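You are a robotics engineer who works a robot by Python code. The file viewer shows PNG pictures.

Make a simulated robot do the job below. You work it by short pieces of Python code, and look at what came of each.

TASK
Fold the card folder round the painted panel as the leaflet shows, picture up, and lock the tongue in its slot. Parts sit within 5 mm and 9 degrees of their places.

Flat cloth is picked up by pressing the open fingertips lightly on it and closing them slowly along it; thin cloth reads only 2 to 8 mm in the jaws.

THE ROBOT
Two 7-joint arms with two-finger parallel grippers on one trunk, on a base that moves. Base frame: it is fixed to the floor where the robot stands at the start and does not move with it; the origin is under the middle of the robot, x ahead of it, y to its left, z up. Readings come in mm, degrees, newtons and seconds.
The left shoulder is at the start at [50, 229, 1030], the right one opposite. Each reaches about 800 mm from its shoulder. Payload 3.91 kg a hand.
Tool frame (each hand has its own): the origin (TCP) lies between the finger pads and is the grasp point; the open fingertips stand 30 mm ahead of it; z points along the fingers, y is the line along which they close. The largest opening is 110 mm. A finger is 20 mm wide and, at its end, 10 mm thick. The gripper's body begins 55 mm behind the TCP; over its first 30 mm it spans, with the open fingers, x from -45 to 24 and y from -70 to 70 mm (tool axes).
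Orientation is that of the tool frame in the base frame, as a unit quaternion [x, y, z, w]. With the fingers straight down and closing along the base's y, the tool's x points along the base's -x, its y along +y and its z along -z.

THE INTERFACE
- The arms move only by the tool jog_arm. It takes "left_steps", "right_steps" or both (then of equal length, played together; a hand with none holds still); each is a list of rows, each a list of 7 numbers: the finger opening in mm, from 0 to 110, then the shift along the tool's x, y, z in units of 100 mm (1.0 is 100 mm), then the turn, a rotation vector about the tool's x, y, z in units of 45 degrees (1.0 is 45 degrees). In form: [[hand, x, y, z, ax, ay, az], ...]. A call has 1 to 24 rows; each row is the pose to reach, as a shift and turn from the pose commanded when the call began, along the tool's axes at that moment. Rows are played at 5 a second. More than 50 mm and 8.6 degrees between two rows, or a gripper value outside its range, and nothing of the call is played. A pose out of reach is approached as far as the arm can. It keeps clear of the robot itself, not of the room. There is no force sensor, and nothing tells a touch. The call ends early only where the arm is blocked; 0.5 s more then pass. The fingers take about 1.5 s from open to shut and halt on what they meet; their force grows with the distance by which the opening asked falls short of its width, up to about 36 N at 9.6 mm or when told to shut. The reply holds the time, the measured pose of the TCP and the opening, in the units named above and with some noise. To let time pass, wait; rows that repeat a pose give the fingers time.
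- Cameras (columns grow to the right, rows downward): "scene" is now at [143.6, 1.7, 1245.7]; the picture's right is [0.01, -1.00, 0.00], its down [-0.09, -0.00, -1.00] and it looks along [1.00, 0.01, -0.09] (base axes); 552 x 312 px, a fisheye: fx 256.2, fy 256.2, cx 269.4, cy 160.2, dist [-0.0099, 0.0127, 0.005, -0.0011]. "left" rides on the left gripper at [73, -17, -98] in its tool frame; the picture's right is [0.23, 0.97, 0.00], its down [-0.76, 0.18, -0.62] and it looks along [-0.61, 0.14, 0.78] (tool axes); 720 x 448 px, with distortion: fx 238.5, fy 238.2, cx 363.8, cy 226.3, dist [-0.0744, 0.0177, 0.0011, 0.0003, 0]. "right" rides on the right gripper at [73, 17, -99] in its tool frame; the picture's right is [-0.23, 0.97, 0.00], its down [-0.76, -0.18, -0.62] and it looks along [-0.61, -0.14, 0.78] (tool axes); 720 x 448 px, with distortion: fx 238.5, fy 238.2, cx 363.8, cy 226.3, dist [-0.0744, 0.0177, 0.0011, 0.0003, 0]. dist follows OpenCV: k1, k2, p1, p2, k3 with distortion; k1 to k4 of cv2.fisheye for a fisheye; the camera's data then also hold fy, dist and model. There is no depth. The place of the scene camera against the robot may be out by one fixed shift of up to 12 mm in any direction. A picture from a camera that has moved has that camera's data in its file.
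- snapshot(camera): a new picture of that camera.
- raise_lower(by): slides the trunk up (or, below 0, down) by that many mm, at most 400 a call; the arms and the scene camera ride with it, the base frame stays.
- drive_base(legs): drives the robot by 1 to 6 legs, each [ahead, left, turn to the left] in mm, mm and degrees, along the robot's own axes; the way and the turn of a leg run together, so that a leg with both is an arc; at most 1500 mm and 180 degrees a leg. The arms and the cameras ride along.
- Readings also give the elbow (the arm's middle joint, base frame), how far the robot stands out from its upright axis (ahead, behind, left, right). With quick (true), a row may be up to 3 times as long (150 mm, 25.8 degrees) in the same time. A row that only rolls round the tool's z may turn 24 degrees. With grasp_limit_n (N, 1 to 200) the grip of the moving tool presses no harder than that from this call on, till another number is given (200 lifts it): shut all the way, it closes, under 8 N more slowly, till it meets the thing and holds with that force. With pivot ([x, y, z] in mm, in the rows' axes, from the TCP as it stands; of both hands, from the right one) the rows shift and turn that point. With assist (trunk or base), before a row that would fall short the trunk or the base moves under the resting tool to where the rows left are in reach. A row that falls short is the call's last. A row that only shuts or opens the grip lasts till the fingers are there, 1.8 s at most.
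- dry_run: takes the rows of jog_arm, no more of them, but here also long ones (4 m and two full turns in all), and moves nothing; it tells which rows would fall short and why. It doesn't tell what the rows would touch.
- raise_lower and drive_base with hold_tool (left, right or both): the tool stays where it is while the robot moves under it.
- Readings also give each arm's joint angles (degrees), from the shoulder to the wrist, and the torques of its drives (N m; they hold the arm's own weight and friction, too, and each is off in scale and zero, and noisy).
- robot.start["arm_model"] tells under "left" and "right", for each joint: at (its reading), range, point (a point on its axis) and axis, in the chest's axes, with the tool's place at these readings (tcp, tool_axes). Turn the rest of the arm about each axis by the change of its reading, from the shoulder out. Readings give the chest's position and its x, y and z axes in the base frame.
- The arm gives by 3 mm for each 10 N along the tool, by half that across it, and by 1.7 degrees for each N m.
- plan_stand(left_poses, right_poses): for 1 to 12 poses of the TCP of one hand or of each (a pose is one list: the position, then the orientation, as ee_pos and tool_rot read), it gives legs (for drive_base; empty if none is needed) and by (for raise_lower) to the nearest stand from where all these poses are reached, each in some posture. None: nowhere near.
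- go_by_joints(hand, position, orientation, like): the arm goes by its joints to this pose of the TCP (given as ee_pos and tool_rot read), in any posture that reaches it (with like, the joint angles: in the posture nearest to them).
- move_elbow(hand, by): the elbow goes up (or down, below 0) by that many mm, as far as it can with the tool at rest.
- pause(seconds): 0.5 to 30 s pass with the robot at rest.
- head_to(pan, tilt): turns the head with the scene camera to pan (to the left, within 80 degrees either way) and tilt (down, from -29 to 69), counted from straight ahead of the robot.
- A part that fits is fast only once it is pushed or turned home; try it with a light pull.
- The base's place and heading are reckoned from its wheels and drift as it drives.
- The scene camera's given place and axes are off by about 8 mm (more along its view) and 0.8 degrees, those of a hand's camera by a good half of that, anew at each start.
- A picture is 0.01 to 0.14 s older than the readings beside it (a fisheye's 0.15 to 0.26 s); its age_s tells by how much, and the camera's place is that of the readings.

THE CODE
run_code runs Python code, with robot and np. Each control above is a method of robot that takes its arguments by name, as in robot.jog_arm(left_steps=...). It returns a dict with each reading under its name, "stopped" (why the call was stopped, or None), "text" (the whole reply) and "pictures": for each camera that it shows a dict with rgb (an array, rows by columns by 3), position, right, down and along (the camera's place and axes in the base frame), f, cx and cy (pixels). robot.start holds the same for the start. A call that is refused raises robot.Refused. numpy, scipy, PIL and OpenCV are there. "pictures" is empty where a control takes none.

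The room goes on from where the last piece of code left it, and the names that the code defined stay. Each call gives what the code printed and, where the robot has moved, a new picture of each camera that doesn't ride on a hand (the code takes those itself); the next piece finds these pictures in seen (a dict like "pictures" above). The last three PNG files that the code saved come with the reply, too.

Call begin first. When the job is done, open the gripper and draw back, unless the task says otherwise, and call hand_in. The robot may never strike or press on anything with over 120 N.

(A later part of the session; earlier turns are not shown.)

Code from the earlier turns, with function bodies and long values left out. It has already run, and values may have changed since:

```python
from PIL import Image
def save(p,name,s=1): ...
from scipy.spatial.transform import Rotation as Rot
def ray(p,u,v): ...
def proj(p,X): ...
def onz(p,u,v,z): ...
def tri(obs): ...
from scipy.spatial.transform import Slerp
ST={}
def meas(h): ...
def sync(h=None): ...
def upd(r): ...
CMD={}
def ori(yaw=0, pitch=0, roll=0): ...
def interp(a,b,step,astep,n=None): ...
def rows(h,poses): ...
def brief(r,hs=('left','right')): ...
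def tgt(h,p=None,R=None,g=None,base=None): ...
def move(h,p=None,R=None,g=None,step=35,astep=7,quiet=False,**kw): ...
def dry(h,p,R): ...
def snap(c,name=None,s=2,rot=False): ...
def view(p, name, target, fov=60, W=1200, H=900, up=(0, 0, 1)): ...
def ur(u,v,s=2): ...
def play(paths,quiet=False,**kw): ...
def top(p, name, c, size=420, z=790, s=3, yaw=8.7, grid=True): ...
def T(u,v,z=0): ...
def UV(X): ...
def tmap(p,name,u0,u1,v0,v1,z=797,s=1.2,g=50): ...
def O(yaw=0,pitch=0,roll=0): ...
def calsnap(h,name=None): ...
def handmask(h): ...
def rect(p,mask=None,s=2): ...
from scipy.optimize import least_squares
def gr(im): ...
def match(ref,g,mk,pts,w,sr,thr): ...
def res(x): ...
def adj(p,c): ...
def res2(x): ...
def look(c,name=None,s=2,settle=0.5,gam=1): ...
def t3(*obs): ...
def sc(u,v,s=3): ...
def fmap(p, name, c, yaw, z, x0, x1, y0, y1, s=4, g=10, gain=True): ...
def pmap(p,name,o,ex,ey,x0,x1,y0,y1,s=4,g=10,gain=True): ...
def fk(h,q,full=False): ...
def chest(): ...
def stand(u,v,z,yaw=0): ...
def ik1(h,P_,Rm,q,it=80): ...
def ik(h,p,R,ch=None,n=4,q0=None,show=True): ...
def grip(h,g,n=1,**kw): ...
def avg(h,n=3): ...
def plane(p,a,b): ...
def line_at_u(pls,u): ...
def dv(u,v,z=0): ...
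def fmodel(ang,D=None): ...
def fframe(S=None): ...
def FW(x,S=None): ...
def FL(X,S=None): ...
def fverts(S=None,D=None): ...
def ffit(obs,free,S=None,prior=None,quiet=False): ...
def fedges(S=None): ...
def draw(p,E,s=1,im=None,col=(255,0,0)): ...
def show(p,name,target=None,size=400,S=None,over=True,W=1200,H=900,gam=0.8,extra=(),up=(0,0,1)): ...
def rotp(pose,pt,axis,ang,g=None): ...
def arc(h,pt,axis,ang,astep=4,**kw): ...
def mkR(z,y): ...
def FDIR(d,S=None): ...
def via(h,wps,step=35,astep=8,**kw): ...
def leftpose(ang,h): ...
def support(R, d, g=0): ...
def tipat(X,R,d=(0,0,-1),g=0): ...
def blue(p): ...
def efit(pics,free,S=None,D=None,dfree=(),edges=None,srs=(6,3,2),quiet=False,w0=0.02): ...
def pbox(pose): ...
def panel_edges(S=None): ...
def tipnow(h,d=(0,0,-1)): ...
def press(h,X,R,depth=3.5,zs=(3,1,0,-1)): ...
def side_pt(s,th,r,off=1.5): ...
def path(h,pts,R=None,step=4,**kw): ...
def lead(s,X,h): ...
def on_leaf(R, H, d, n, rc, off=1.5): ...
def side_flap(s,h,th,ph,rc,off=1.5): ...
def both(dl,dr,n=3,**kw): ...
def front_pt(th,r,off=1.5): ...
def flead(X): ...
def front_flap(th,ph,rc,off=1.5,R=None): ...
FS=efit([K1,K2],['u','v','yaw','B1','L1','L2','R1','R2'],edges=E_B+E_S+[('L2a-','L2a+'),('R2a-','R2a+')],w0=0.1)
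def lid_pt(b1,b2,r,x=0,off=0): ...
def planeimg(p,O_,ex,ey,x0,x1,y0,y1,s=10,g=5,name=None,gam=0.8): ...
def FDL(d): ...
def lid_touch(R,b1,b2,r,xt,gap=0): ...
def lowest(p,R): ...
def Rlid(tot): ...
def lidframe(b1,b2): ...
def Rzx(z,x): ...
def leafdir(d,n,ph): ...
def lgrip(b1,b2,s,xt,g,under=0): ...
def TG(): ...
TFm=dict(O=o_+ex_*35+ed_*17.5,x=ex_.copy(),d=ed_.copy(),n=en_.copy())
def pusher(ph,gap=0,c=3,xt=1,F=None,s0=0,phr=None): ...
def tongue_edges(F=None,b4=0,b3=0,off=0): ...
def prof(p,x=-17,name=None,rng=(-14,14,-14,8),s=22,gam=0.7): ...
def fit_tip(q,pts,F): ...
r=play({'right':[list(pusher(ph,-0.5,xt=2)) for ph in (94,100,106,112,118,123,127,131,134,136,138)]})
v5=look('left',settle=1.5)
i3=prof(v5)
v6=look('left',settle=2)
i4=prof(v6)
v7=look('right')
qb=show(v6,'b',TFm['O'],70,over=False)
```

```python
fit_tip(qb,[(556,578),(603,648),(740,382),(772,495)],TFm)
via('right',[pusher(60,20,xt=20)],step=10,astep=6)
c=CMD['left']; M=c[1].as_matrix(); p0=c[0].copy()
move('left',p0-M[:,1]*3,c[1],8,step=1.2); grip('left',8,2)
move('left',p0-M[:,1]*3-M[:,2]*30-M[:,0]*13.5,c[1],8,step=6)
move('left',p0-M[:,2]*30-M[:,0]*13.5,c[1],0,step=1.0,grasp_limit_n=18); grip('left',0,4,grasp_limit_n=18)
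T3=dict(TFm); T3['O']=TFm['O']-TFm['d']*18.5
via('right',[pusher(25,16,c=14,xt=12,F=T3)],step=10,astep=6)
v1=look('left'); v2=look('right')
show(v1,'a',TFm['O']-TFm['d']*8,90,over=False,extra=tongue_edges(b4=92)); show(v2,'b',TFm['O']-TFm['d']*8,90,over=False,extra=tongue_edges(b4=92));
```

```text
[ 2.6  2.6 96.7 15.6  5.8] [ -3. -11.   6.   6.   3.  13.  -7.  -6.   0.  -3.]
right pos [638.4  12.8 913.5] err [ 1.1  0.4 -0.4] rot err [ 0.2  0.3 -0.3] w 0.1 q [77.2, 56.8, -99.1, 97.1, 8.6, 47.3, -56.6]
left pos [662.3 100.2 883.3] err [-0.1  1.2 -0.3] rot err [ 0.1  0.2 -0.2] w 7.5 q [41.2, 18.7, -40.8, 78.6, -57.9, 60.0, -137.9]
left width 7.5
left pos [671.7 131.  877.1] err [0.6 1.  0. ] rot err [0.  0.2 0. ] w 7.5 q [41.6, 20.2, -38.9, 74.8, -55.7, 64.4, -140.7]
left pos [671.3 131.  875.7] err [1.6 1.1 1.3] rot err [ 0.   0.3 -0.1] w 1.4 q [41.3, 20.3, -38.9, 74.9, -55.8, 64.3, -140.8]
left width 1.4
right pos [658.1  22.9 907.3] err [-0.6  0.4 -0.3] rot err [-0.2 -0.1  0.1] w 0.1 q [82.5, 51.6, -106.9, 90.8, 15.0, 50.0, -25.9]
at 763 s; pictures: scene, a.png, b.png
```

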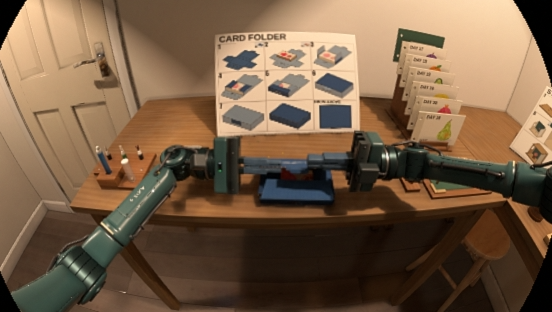

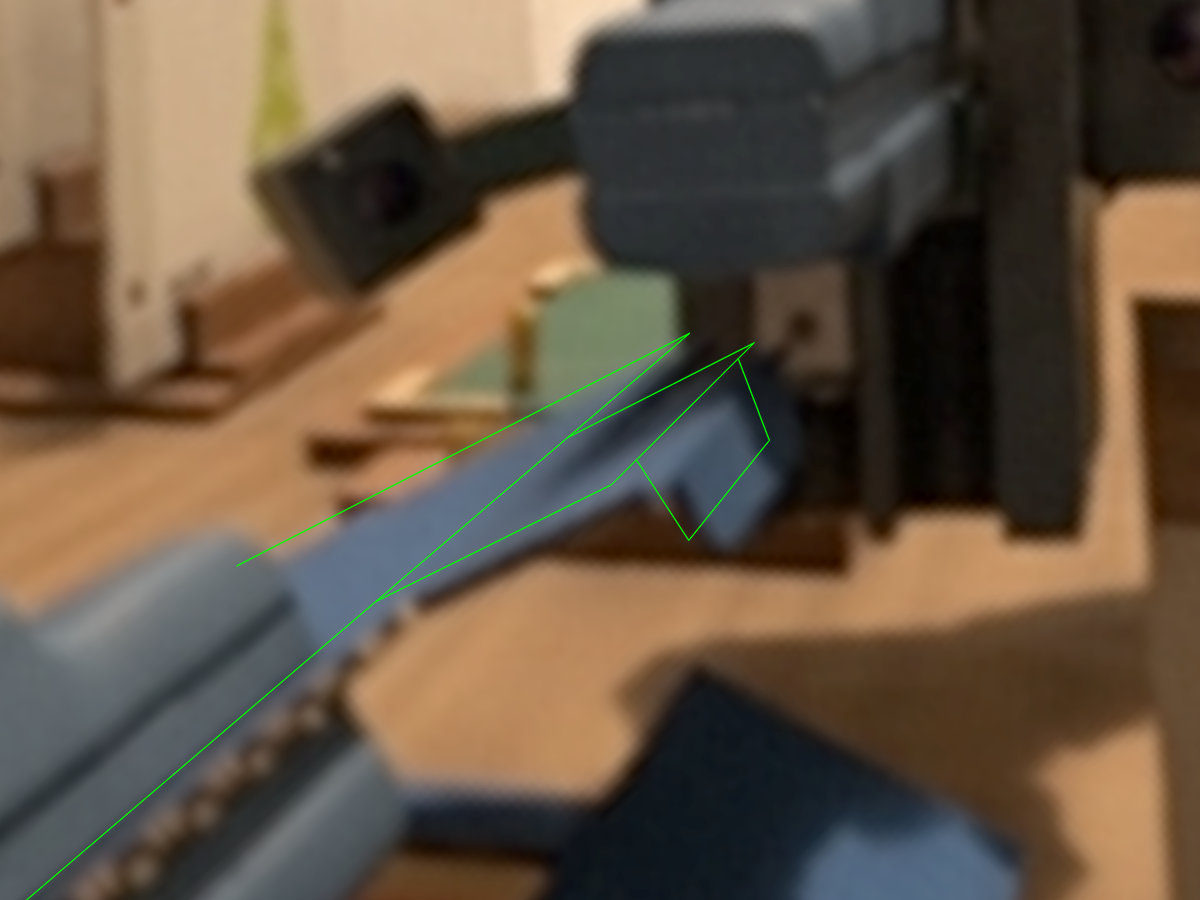

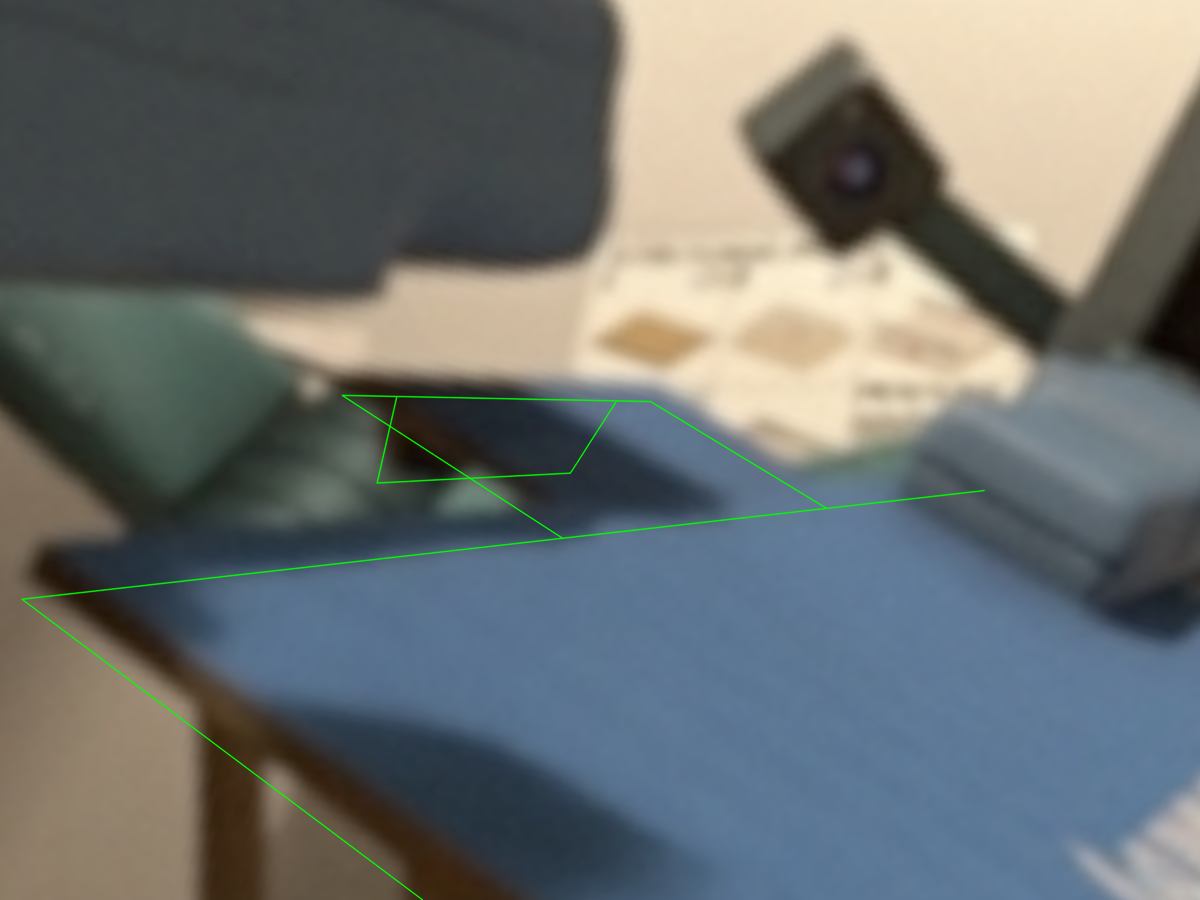

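```python
T3['O']=TFm['O']-TFm['d']*18.0-TFm['n']*0.7
via('right',[pusher(10,6,c=15,xt=3,F=T3),pusher(12,1,c=15,xt=3,F=T3)],step=4,astep=5)
r=play({'right':[list(pusher(ph,0.3,c=15,xt=3,F=T3)) for ph in range(16,91,5)]})
v1=look('left'); show(v1,'a',T3['O'],100,over=False,extra=tongue_edges(b3=86,b4=92))
r=play({'right':[list(pusher(ph,0.3,c=15,xt=3,F=T3)) for ph in (91,96,101,106,111,115,118,120,122)]})
v2=look('left',settle=1.5); show(v2,'b',T3['O'],100,over=False,extra=tongue_edges(b3=122,b4=92))
r=play({'right':[list(pusher(ph,g_,c=15,xt=3,F=T3)) for ph,g_ in ((117,0.3),(110,0.5),(103,1),(96,2),(90,4),(85,8),(82,14))]})
v3=look('left',settle=2); show(v3,'c',T3['O'],100,over=False,extra=tongue_edges(b3=95,b4=92));
```

```text
right pos [660.2  31.1 896.5] err [ 1.4 -0.5  0. ] rot err [ 0.  -0.1  0.1] w 0.1 q [82.2, 49.5, -108.6, 89.6, 17.4, 49.9, -15.8]
right pos [653.3  30.2 874.3] err [ 0.7 -0.8 -0.1] rot err [-0.  -0.3 -0. ] w 0.1 q [68.3, 50.4, -92.6, 88.9, 4.0, 48.9, -83.2]
right pos [660.6  32.1 865.3] err [ 0.9  0.4 -0.3] rot err [-0.3 -0.1  0.3] w 0.1 q [62.0, 48.8, -84.0, 85.9, -3.9, 50.4, -114.0]
right pos [641.8  29.8 882.9] err [ 0.5 -0.1 -1. ] rot err [-0.4  0.2 -0.4] w 0.1 q [68.9, 52.6, -93.0, 93.0, 4.1, 46.5, -78.9]
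at 776 s; pictures: scene, a.png, b.png, c.png
```

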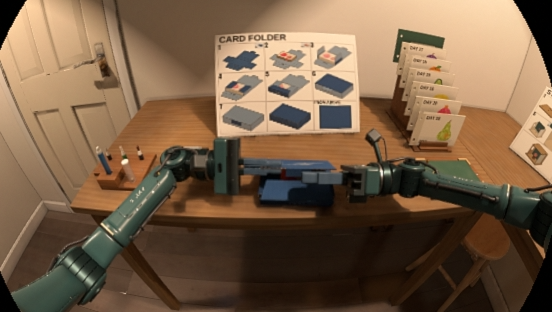

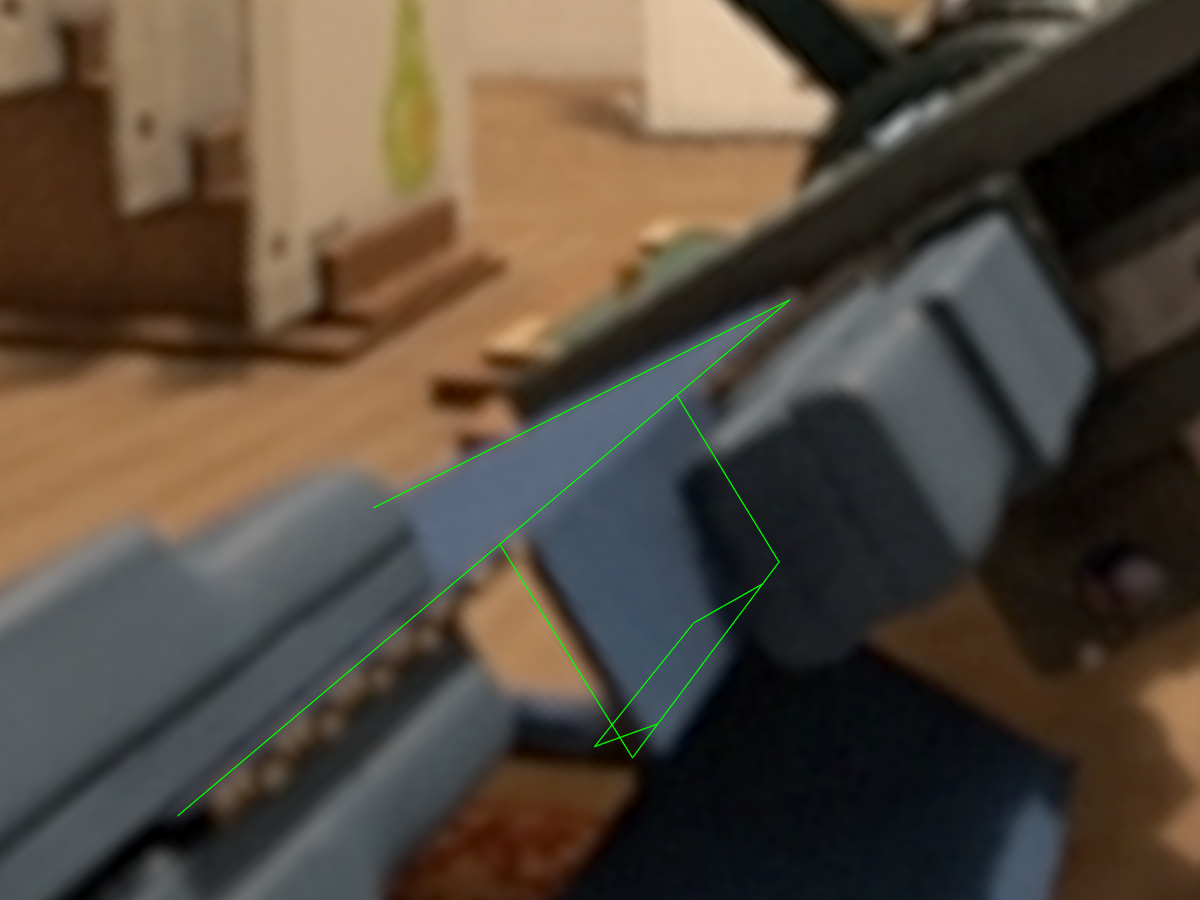

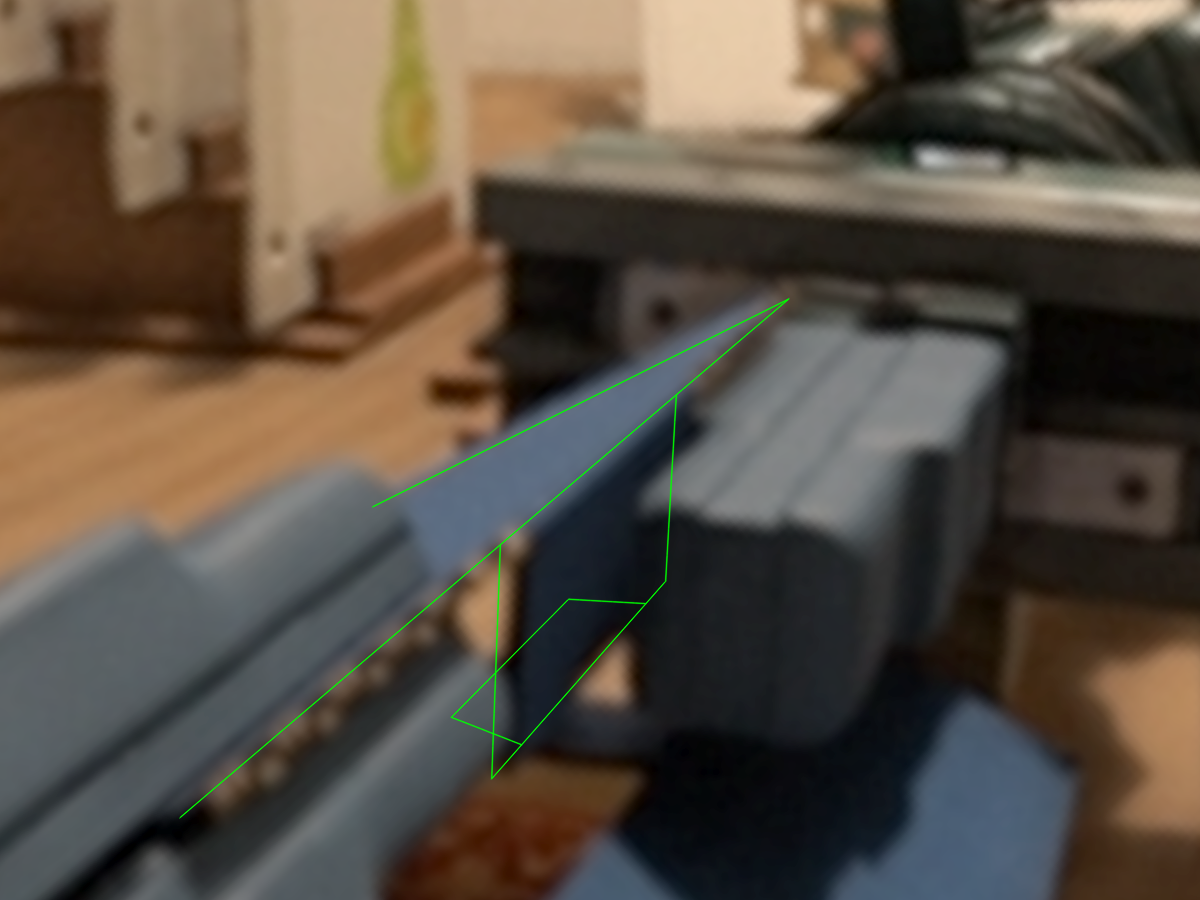

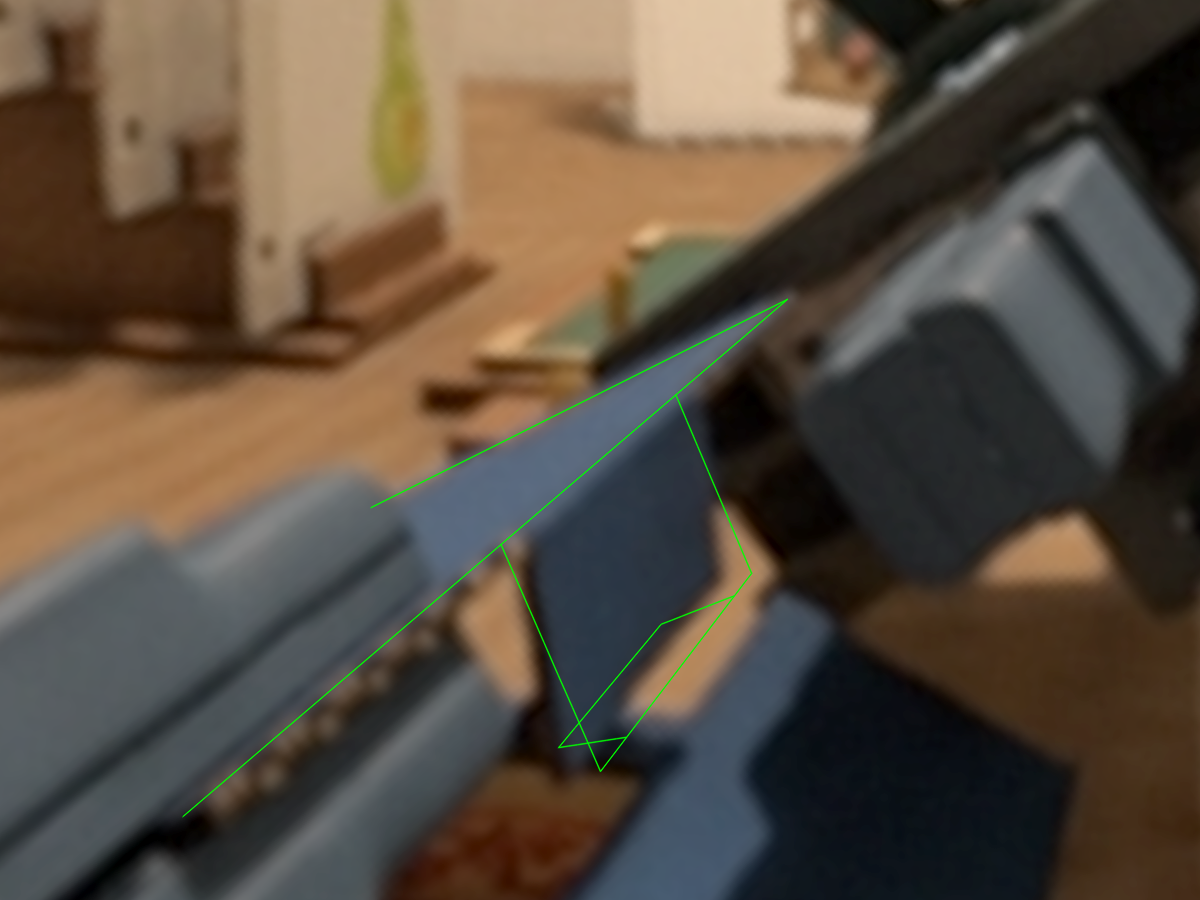

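```python
FS.update(B3=111,B4=95)
via('right',[(FW([90,-85,110]),pusher(119,F=T3)[1],0)],step=15,astep=6)
c=CMD['left']; M=c[1].as_matrix(); p0=c[0].copy()
move('left',p0-M[:,1]*3,c[1],8,step=1.2); grip('left',8,1)
via('left',[(p0+M[:,1]*3,c[1],20),(p0+M[:,1]*3,c[1],28)],step=2)
via('left',[(p0+M[:,1]*3-M[:,2]*12+M[:,0]*20,c[1],28),(p0+M[:,1]*3-M[:,2]*25+M[:,0]*45,c[1],28)],step=8)
def RG(p): return O(FS['yaw'],p,180)
RLw=O(-65+FS['yaw'],65,180)
for st in (None,stand(-500,-520,1000),stand(-510,-500,950),stand(-520,-470,980)):
    print('stand',None if st is None else UV(st[0]))
    ik('right',FW([0,-62,62]),RG(88),ch=st,n=6); print(); ik('right',FW([0,-80,22]),RG(90),ch=st,n=6)
    print(' left'); ik('left',FW([-75,-70,26]),RLw,ch=st,n=0)
FS.update(B1=72,B2=84)
pl=look('left'); pr=look('right')
show(pl,'a',FW([-10,-20,45]),220); show(pr,'b',FW([0,-20,45]),220);
```

```text
right pos [617.1 -30.2 910.4] err [-0.7 -0.2 -1.1] rot err [-0.3 -0.1 -0.3] w 0.1 q [64.5, 64.6, -84.8, 100.7, -1.6, 50.7, -109.8]
left pos [671.7 130.7 877.9] err [0.6 0.7 0.8] rot err [ 0.3 -0.1 -0.1] w 8.6 q [41.3, 20.1, -38.8, 74.6, -55.9, 64.5, -141.4]
left width 8.6
left pos [669.  130.5 873.7] err [0.8 0.8 1.9] rot err [ 0.1 -0.1 -0. ] w 27.4 q [40.7, 20.2, -38.8, 74.7, -55.9, 64.5, -142.0]
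left pos [627.6 151.8 893.6] err [ 1.   1.1 -0. ] rot err [ 0.2 -0.1 -0. ] w 27.8 q [35.8, 27.9, -36.7, 88.7, -55.2, 61.7, -136.3]
stand None
   margin 25 [   4    8  -44  119  -58  -57 -124] elbow [-366. -760.  752.]
   margin 0 [ 105   -4 -146  119 -164  108  152] elbow [-102. -701. 1123.]
   margin 7 [  81   19 -121  119  -15 -108  -63] elbow [-111. -818. 1002.]
   margin 19 [ 52  27 -92 119 -37 -96 -90] elbow [-180. -857.  883.]

   margin 23 [  -9    0  -37  115  -73  -41 -118] elbow [-435. -723.  750.]
   margin 10 [  61   23 -111  115  -35 -105  -75] elbow [-152. -839.  912.]
 left
   margin 34 [  52   44  -73  110 -106   25  -13] elbow [-212.  -74.  919.]
stand [-500. -520. 1000.]
   margin 28 [  27   11  -52  116  -44  -72 -123] elbow [-301. -793.  731.]
   margin 1 [ 112    2 -138  116 -163   98  142] elbow [-157. -745. 1103.]
   margin 14 [  98   14 -124  116    2 -101  -57] elbow [-147. -808. 1032.]
   margin 18 [ 71  24 -96 116 -20 -97 -85] elbow [-175. -855.  901.]

   margin 29 [  12    6  -46  114  -57  -59 -123] elbow [-371. -767.  700.]
   margin 0 [ 107   -4 -143  114 -164  104  149] elbow [-150. -716. 1074.]
   margin 9 [  86   16 -121  114  -11 -106  -62] elbow [-148. -816.  966.]
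   margin 20 [ 58  24 -93 114 -33 -95 -88] elbow [-203. -855.  845.]
 left
   margin 40 [ 62  44 -71 104 -89  31 -22] elbow [-237.  -91.  895.]
stand [-510. -500.  950.]
   margin 24 [  38   17  -54  120  -33  -80 -123] elbow [-263. -803.  721.]
   margin 1 [ 118   10 -134  120 -163   94  136] elbow [-182. -769. 1082.]
   margin 18 [ 108   18 -124  120    8  -97  -57] elbow [-171. -810. 1031.]
   margin 18 [ 83  27 -99 120  -9 -97 -82] elbow [-178. -854.  913.]

   margin 24 [  24   13  -49  120  -45  -70 -125] elbow [-324. -785.  676.]
   margin 0 [ 115    3 -141  120 -164  100  145] elbow [-172. -731. 1066.]
   margin 12 [  98   18 -124  120   -2 -103  -58] elbow [-162. -809.  981.]
   margin 18 [ 69  28 -95 120 -23 -97 -87] elbow [-195. -855.  849.]
 left
   margin 41 [ 69  40 -71 103 -90  35 -15] elbow [-225.  -85.  867.]
stand [-520. -470.  980.]
   margin 25 [  31   20  -48  119  -34  -71 -123] elbow [-307. -791.  732.]
   margin 21 [  97   27 -120  119   -4  -94  -64] elbow [-187. -825. 1005.]

   margin 26 [  16   14  -42  118  -46  -60 -125] elbow [-371. -762.  693.]
   margin 17 [  85   28 -117  119  -15  -98  -66] elbow [-190. -829.  948.]
 left
   margin 46 [ 68  35 -74  98 -94  31 -15] elbow [-221.  -81.  885.]
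at 783 s; pictures: scene, a.png, b.png
```

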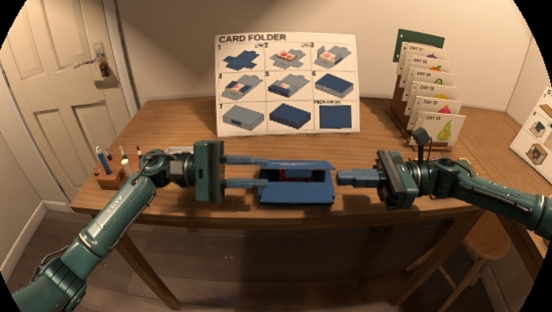

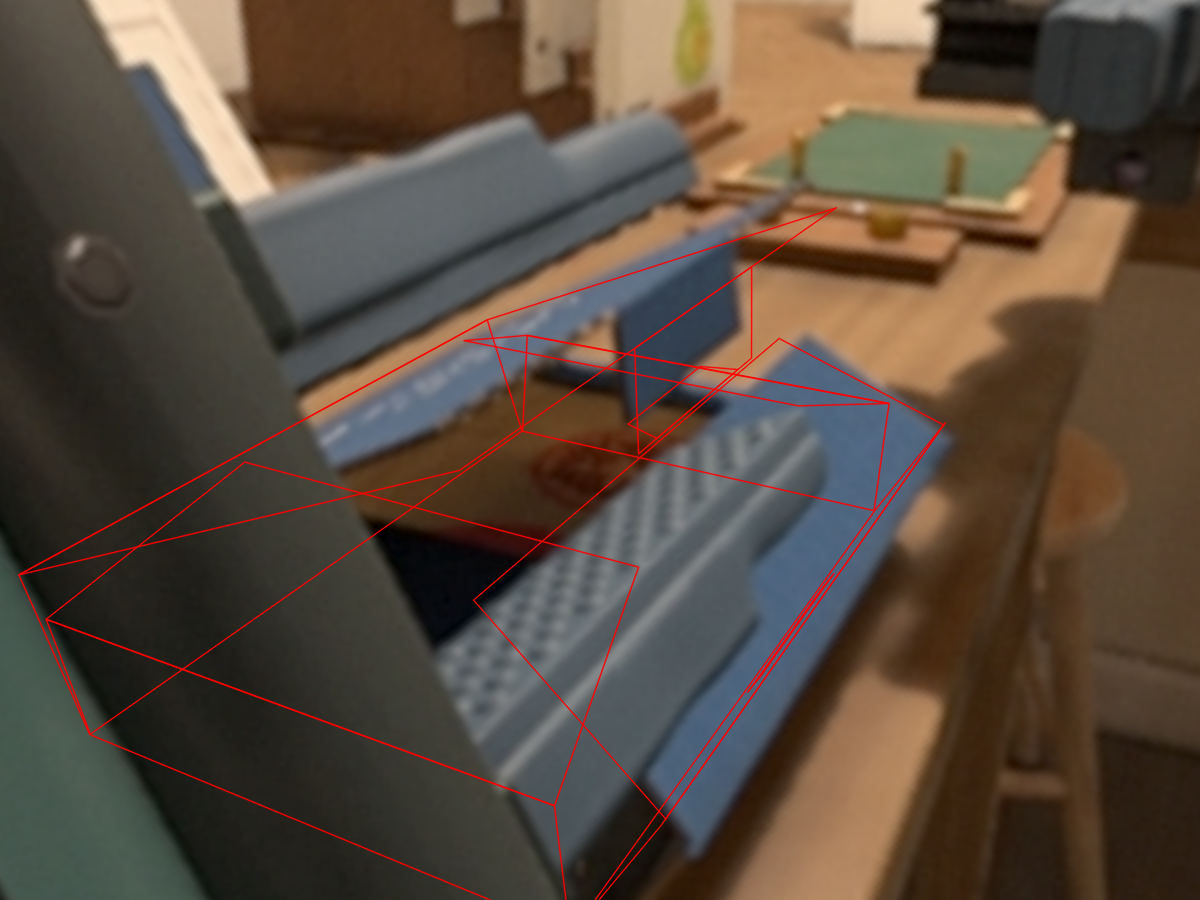

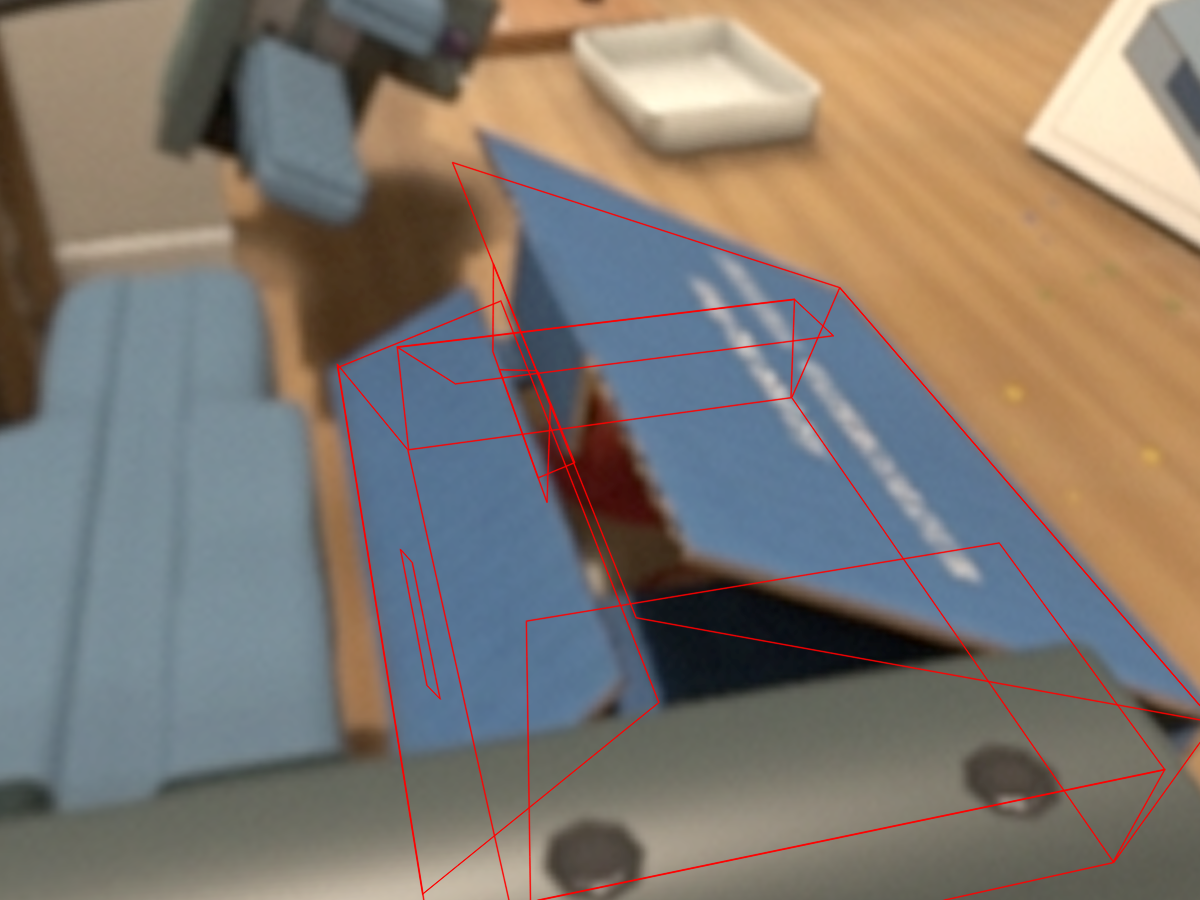

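```python
move('left',CMD['left'][0]+FDIR([-10,0,25]),step=15,quiet=True)
r=upd(robot.drive_base(legs=[[-45,0,0]])); print(r['stopped']); sync()
r=upd(robot.raise_lower(by=-50,hold_tool='both')); print(r['stopped']); sync()
CMD['left'][2]=28; CMD['right'][2]=0
print(UV(chest()[0]),FL(meas('left')[0]),FL(meas('right')[0]))
y0=FS['yaw']
r=via('right',[(FW([70,-120,110]),O(y0+60,88,180),20),(FW([35,-115,100]),O(y0+30,88,180),45),(FW([0,-105,85]),RG(88),64)],step=15,astep=5)
print(UV(r['right_elbow']))
FS.update(B1=69,B2=82,F1=57,F2=88)
pl=look('left'); pr=look('right')
show(pl,'a',FW([-10,-30,45]),220); show(pr,'b',FW([0,-30,45]),240);
```

```text
None
None
[-499.1 -504.  1009.2] [ -97.1 -102.   119.7] [  93.  -129.6  109. ]
right pos [589.   58.  886.6] err [-0.   0.5  0.1] rot err [-0.2  0.1 -0.2] w 64.1 q [26.6, 15.4, -56.5, 125.8, -44.3, -80.5, -124.1]
[-302.9 -799.6  744.5]
at 791 s; pictures: scene, a.png, b.png
```

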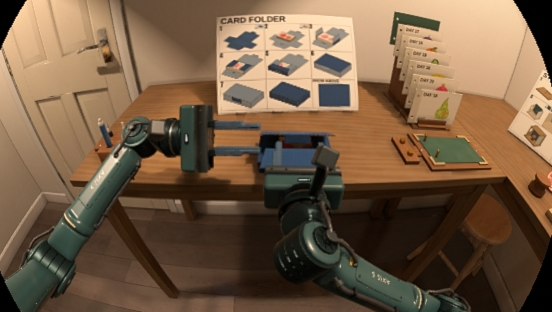

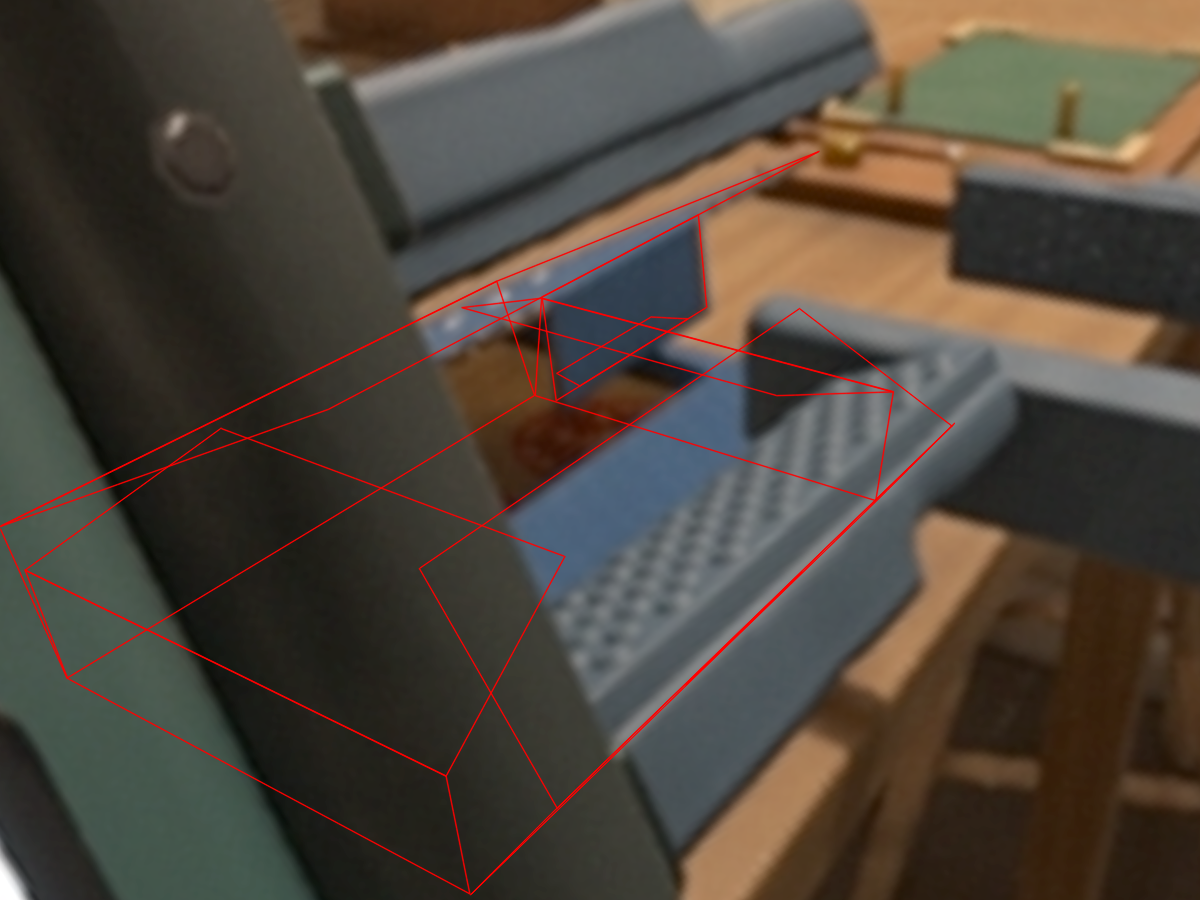

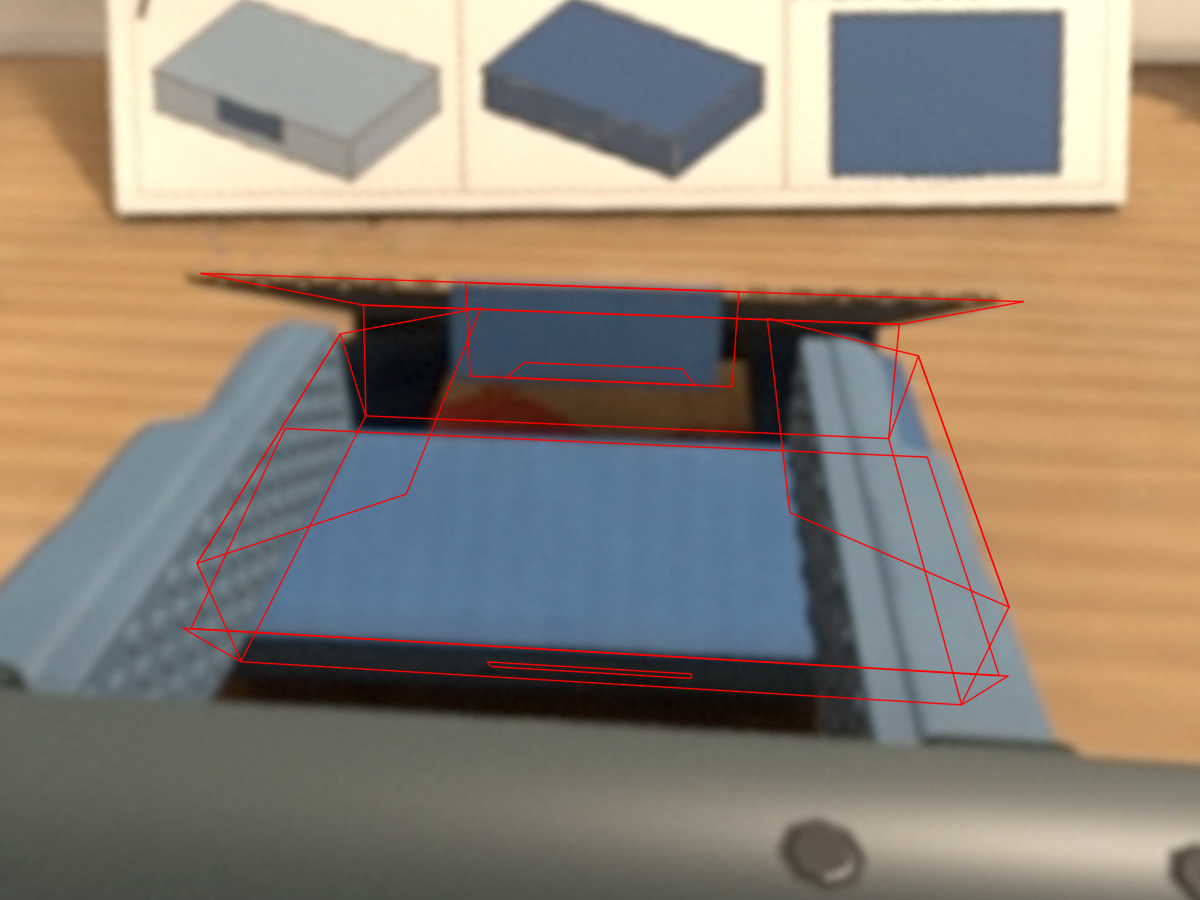

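```python
RLw=O(-65+FS['yaw'],65,180)
r=via('left',[(FW([-120,-70,115]),Slerp([0,1],Rot.concatenate([CMD['left'][1],RLw]))(0.5),0),(FW([-125,-30,70]),RLw,0),(FW([-125,-22,48]),RLw,0)],step=15,astep=6); print(UV(r['left_elbow']))
move('right',FW([-3,-90,72]),RG(85),64,step=10)
pl=look('left'); pr=look('right')
qa=show(pl,'a',FW([-10,-30,45]),200); qb=show(pr,'b',FW([0,-30,45]),240);
```

```text
left pos [659.2 191.3 848.8] err [-0.   1.2 -0.7] rot err [ 0.2 -0.  -0.1] w 0.2 q [59.4, 40.8, -61.0, 92.9, -79.2, 40.5, -37.1]
[-230.8  -85.4  897.5]
right pos [603.8  62.2 873.1] err [ 0.2  0.2 -0.4] rot err [0.1 0.1 0. ] w 64.1 q [27.2, 14.9, -55.1, 122.9, -40.8, -79.7, -123.8]
at 797 s; pictures: scene, a.png, b.png
```

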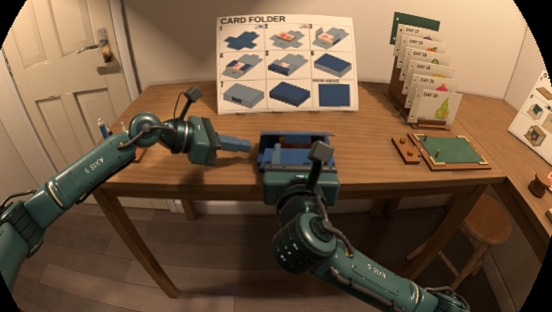

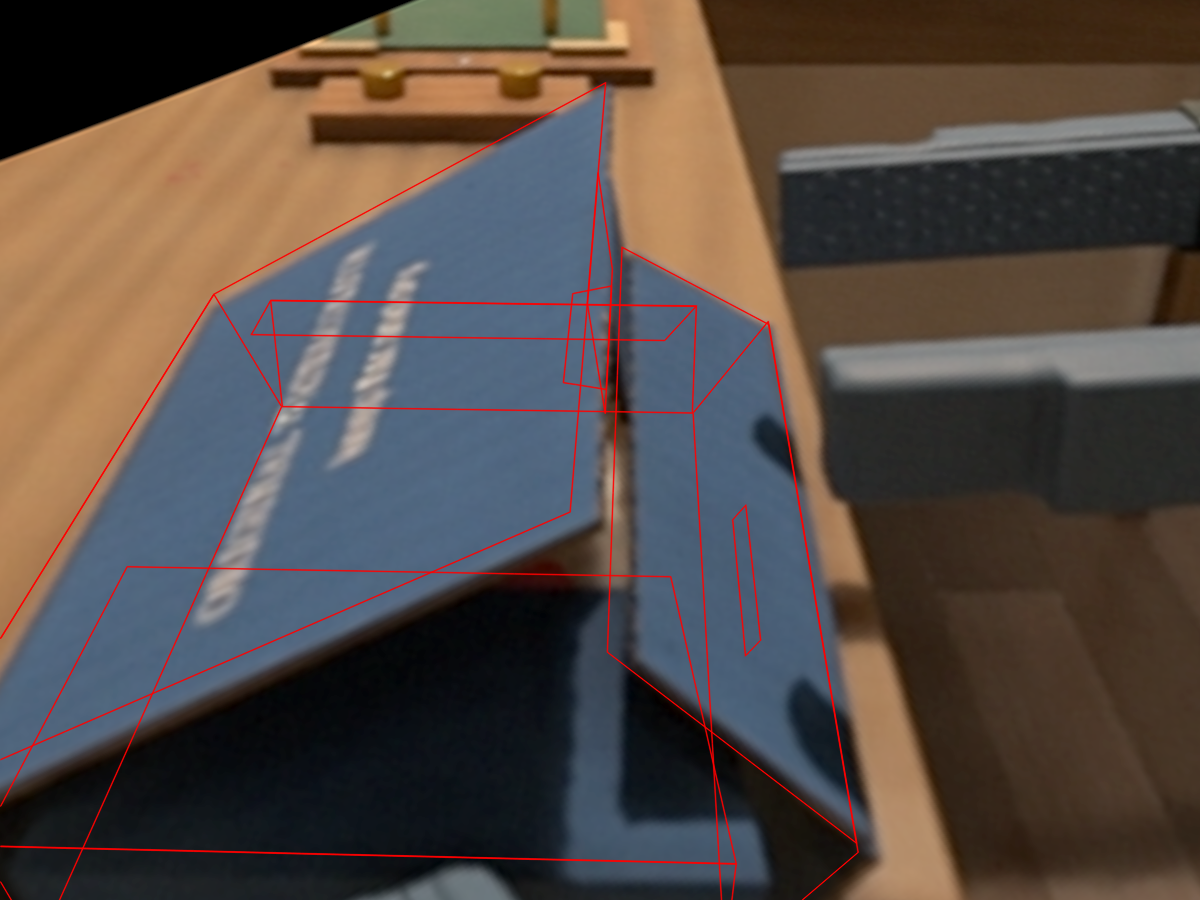

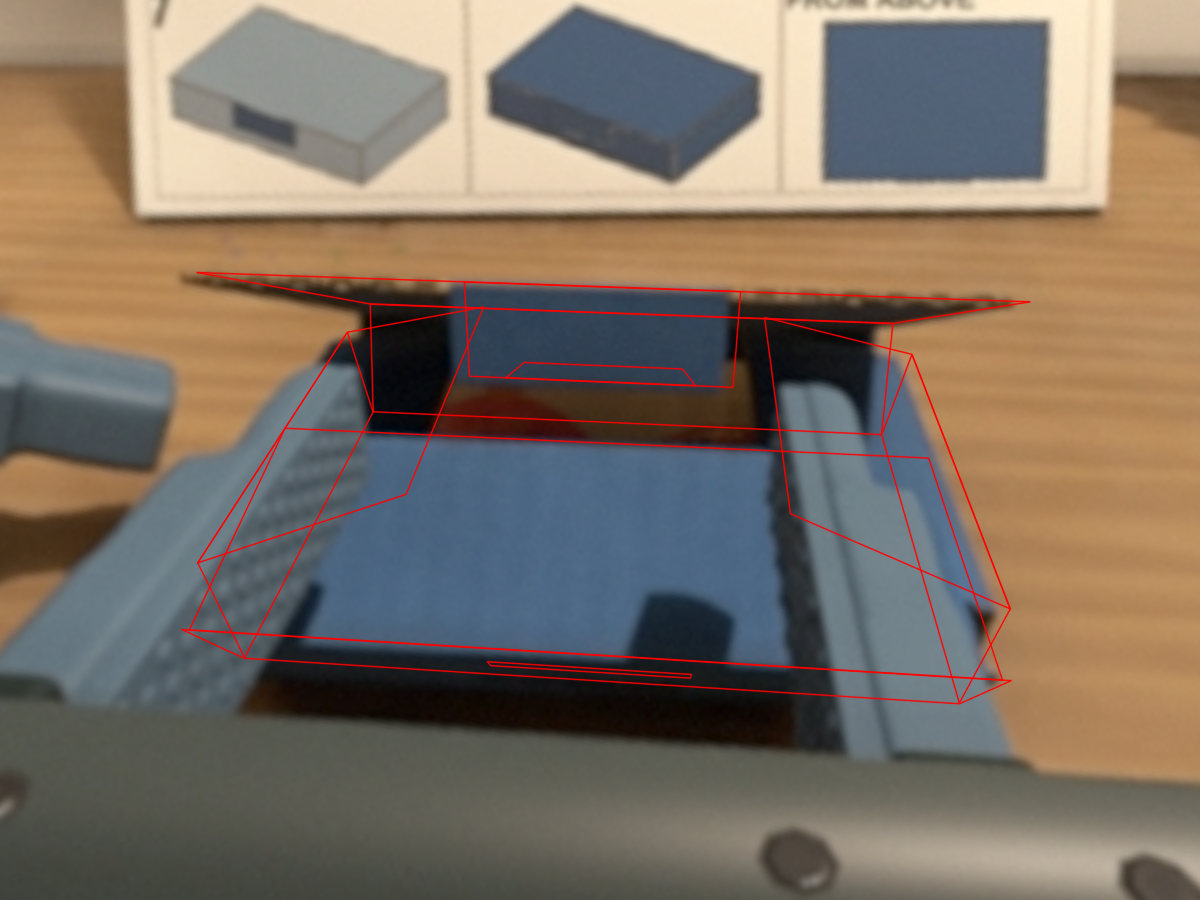

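```python
obs=[(qa,'B2b+',(609,88)),(qa,'B2b-',(601,526)),(qa,'B2a+',(215,305)),(qa,'F2b+',(622,252)),(qa,'F2b-',(624,670)),(qa,'F1b+',(768,324)),(qa,'F1b-',(872,856)),
     (qb,'B2b-',(180,280)),(qb,'B2b+',(1008,305)),(qb,'B3b-',(455,382)),(qb,'B3b+',(722,392)),(qb,'F1b+',(995,684))]
FS.update(ffit(obs,['u','v','yaw','F1','F2','B1','B2','B3'])); 
qa=show(pl,'a',FW([-10,-30,45]),200); qb=show(pr,'b',FW([0,-30,45]),240);
V=fmodel(FS); print({k:np.round(V[k],1) for k in ('B3a-','B3b-','B4b-','F1b-','F2b-')})
```

```text
{'u': 72.1, 'v': -566.9, 'yaw': -2.1, 'F1': 56.8, 'F2': 88.6, 'B1': 70.4, 'B2': 81.0, 'B3': 111.9} res [1.2 0.8 5.9 0.5 4.9 0.9 9.5 3.  9.5 0.7 1.4 7.1]
{'B3a-': array([-25. , -29.6,  79.6]), 'B3b-': array([-25. , -31.8,  61.3]), 'B4b-': array([-15.5, -25. ,  61.1]), 'F1b-': array([-75.3, -66.1,  24.9]), 'F2b-': array([-63.2, -32.4,  48.2])}
at 797 s; pictures: a.png, b.png
```

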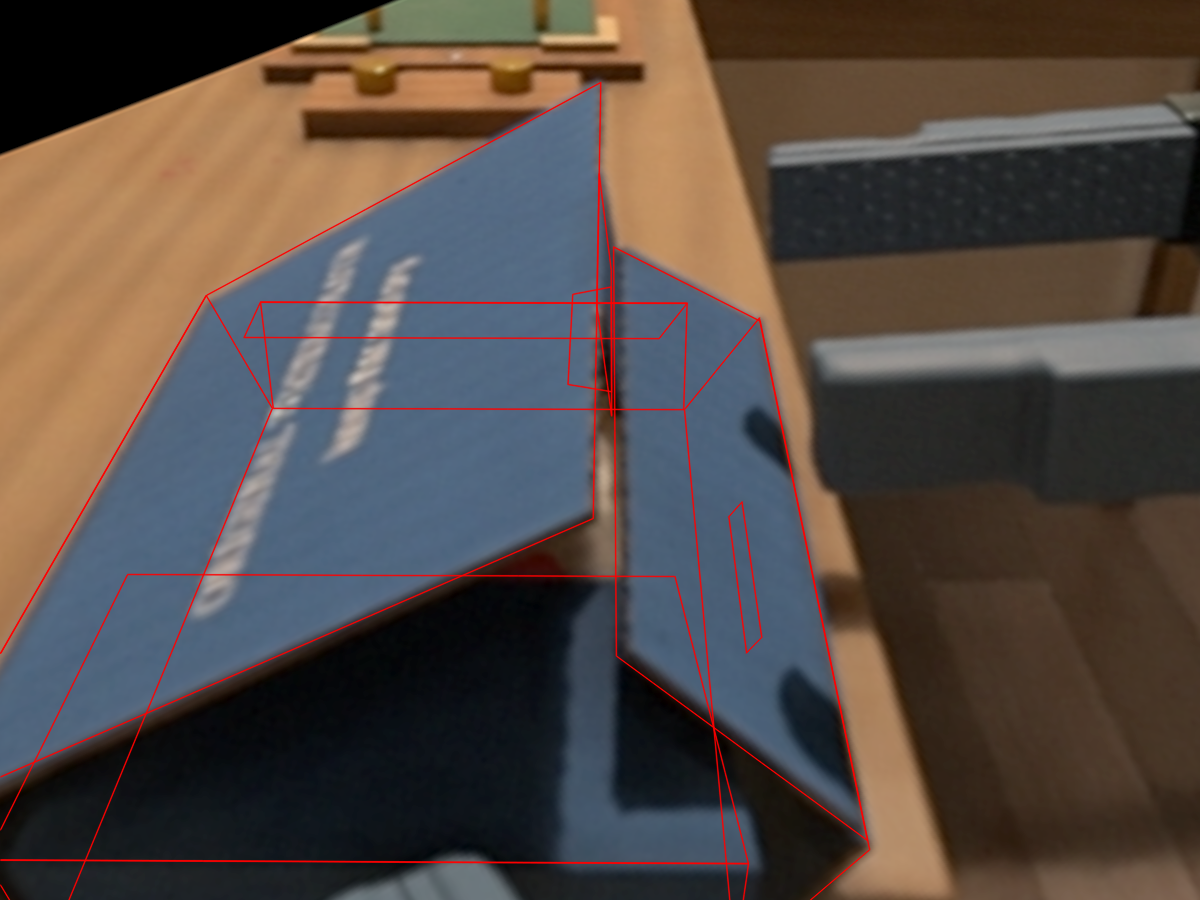

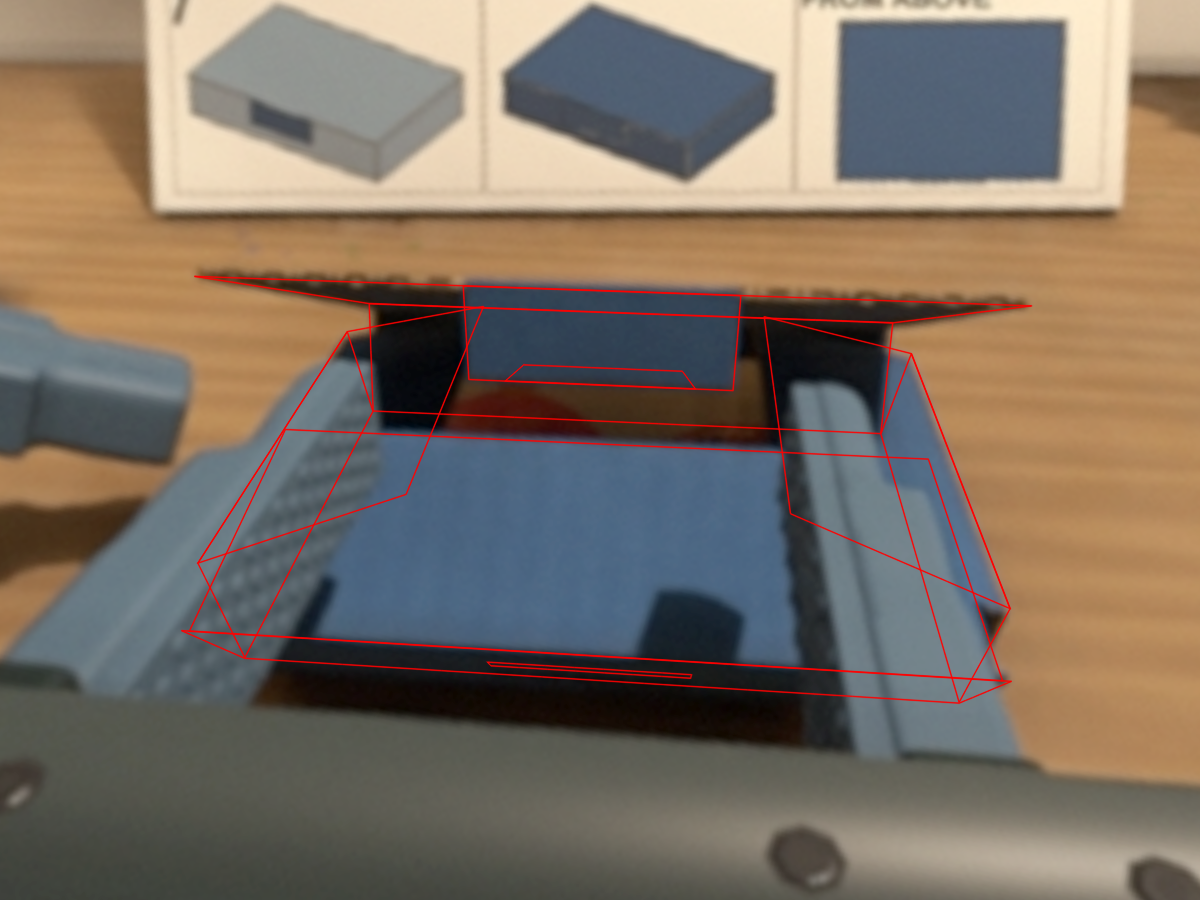

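```python
GC=dict(c=13.5,p=4.0,x=0.)
def neck_pose(B3,absang,g,back=0,G=None):
    G=G or GC; a=np.radians(absang); dd=np.array([0,np.cos(a),np.sin(a)]); nn=np.array([0,-np.sin(a),np.cos(a)])
    return (FW(np.array(B3)+[G['x'],0,0]+dd*G['c']+nn*(G['p']-29.5-back)),Rzx(nn,-dd),g)
B3,d,n=lidframe(FS['B1'],FS['B2']); A0=FS['B1']+FS['B2']+FS['B3']; print(B3,A0)
via('right',[neck_pose(B3,A0,60,15),neck_pose(B3,A0,58,0)],step=5,astep=3)
def fingers(h):
    p,R=meas(h); g=ST['r'][h+'_gripper_width']/2; E=[]
    for s in (-1,1):
        P_=[p+R.apply([x,s*g,z]) for x,z in ((-10,0),(-10,29.5),(10,29.5),(10,0))]
        E+=[(P_[i],P_[i+1]) for i in range(3)]
    return E
pl=look('left'); pr=look('right')
qa=show(pl,'a',FW(B3+[-15,0,-10]),90,extra=fingers('right')); qb=show(pr,'b',FW(B3+[0,0,-10]),110,extra=fingers('right'));
```

```text
[  0.  -29.6  79.6] 263.23071921372934
right pos [635.4  64.3 870.8] err [-0.5  0.3  0.1] rot err [ 0.1 -0.1 -0.1] w 58.0 q [30.1, 15.0, -52.2, 118.2, -35.1, -76.2, -123.9]
at 800 s; pictures: scene, a.png, b.png
```

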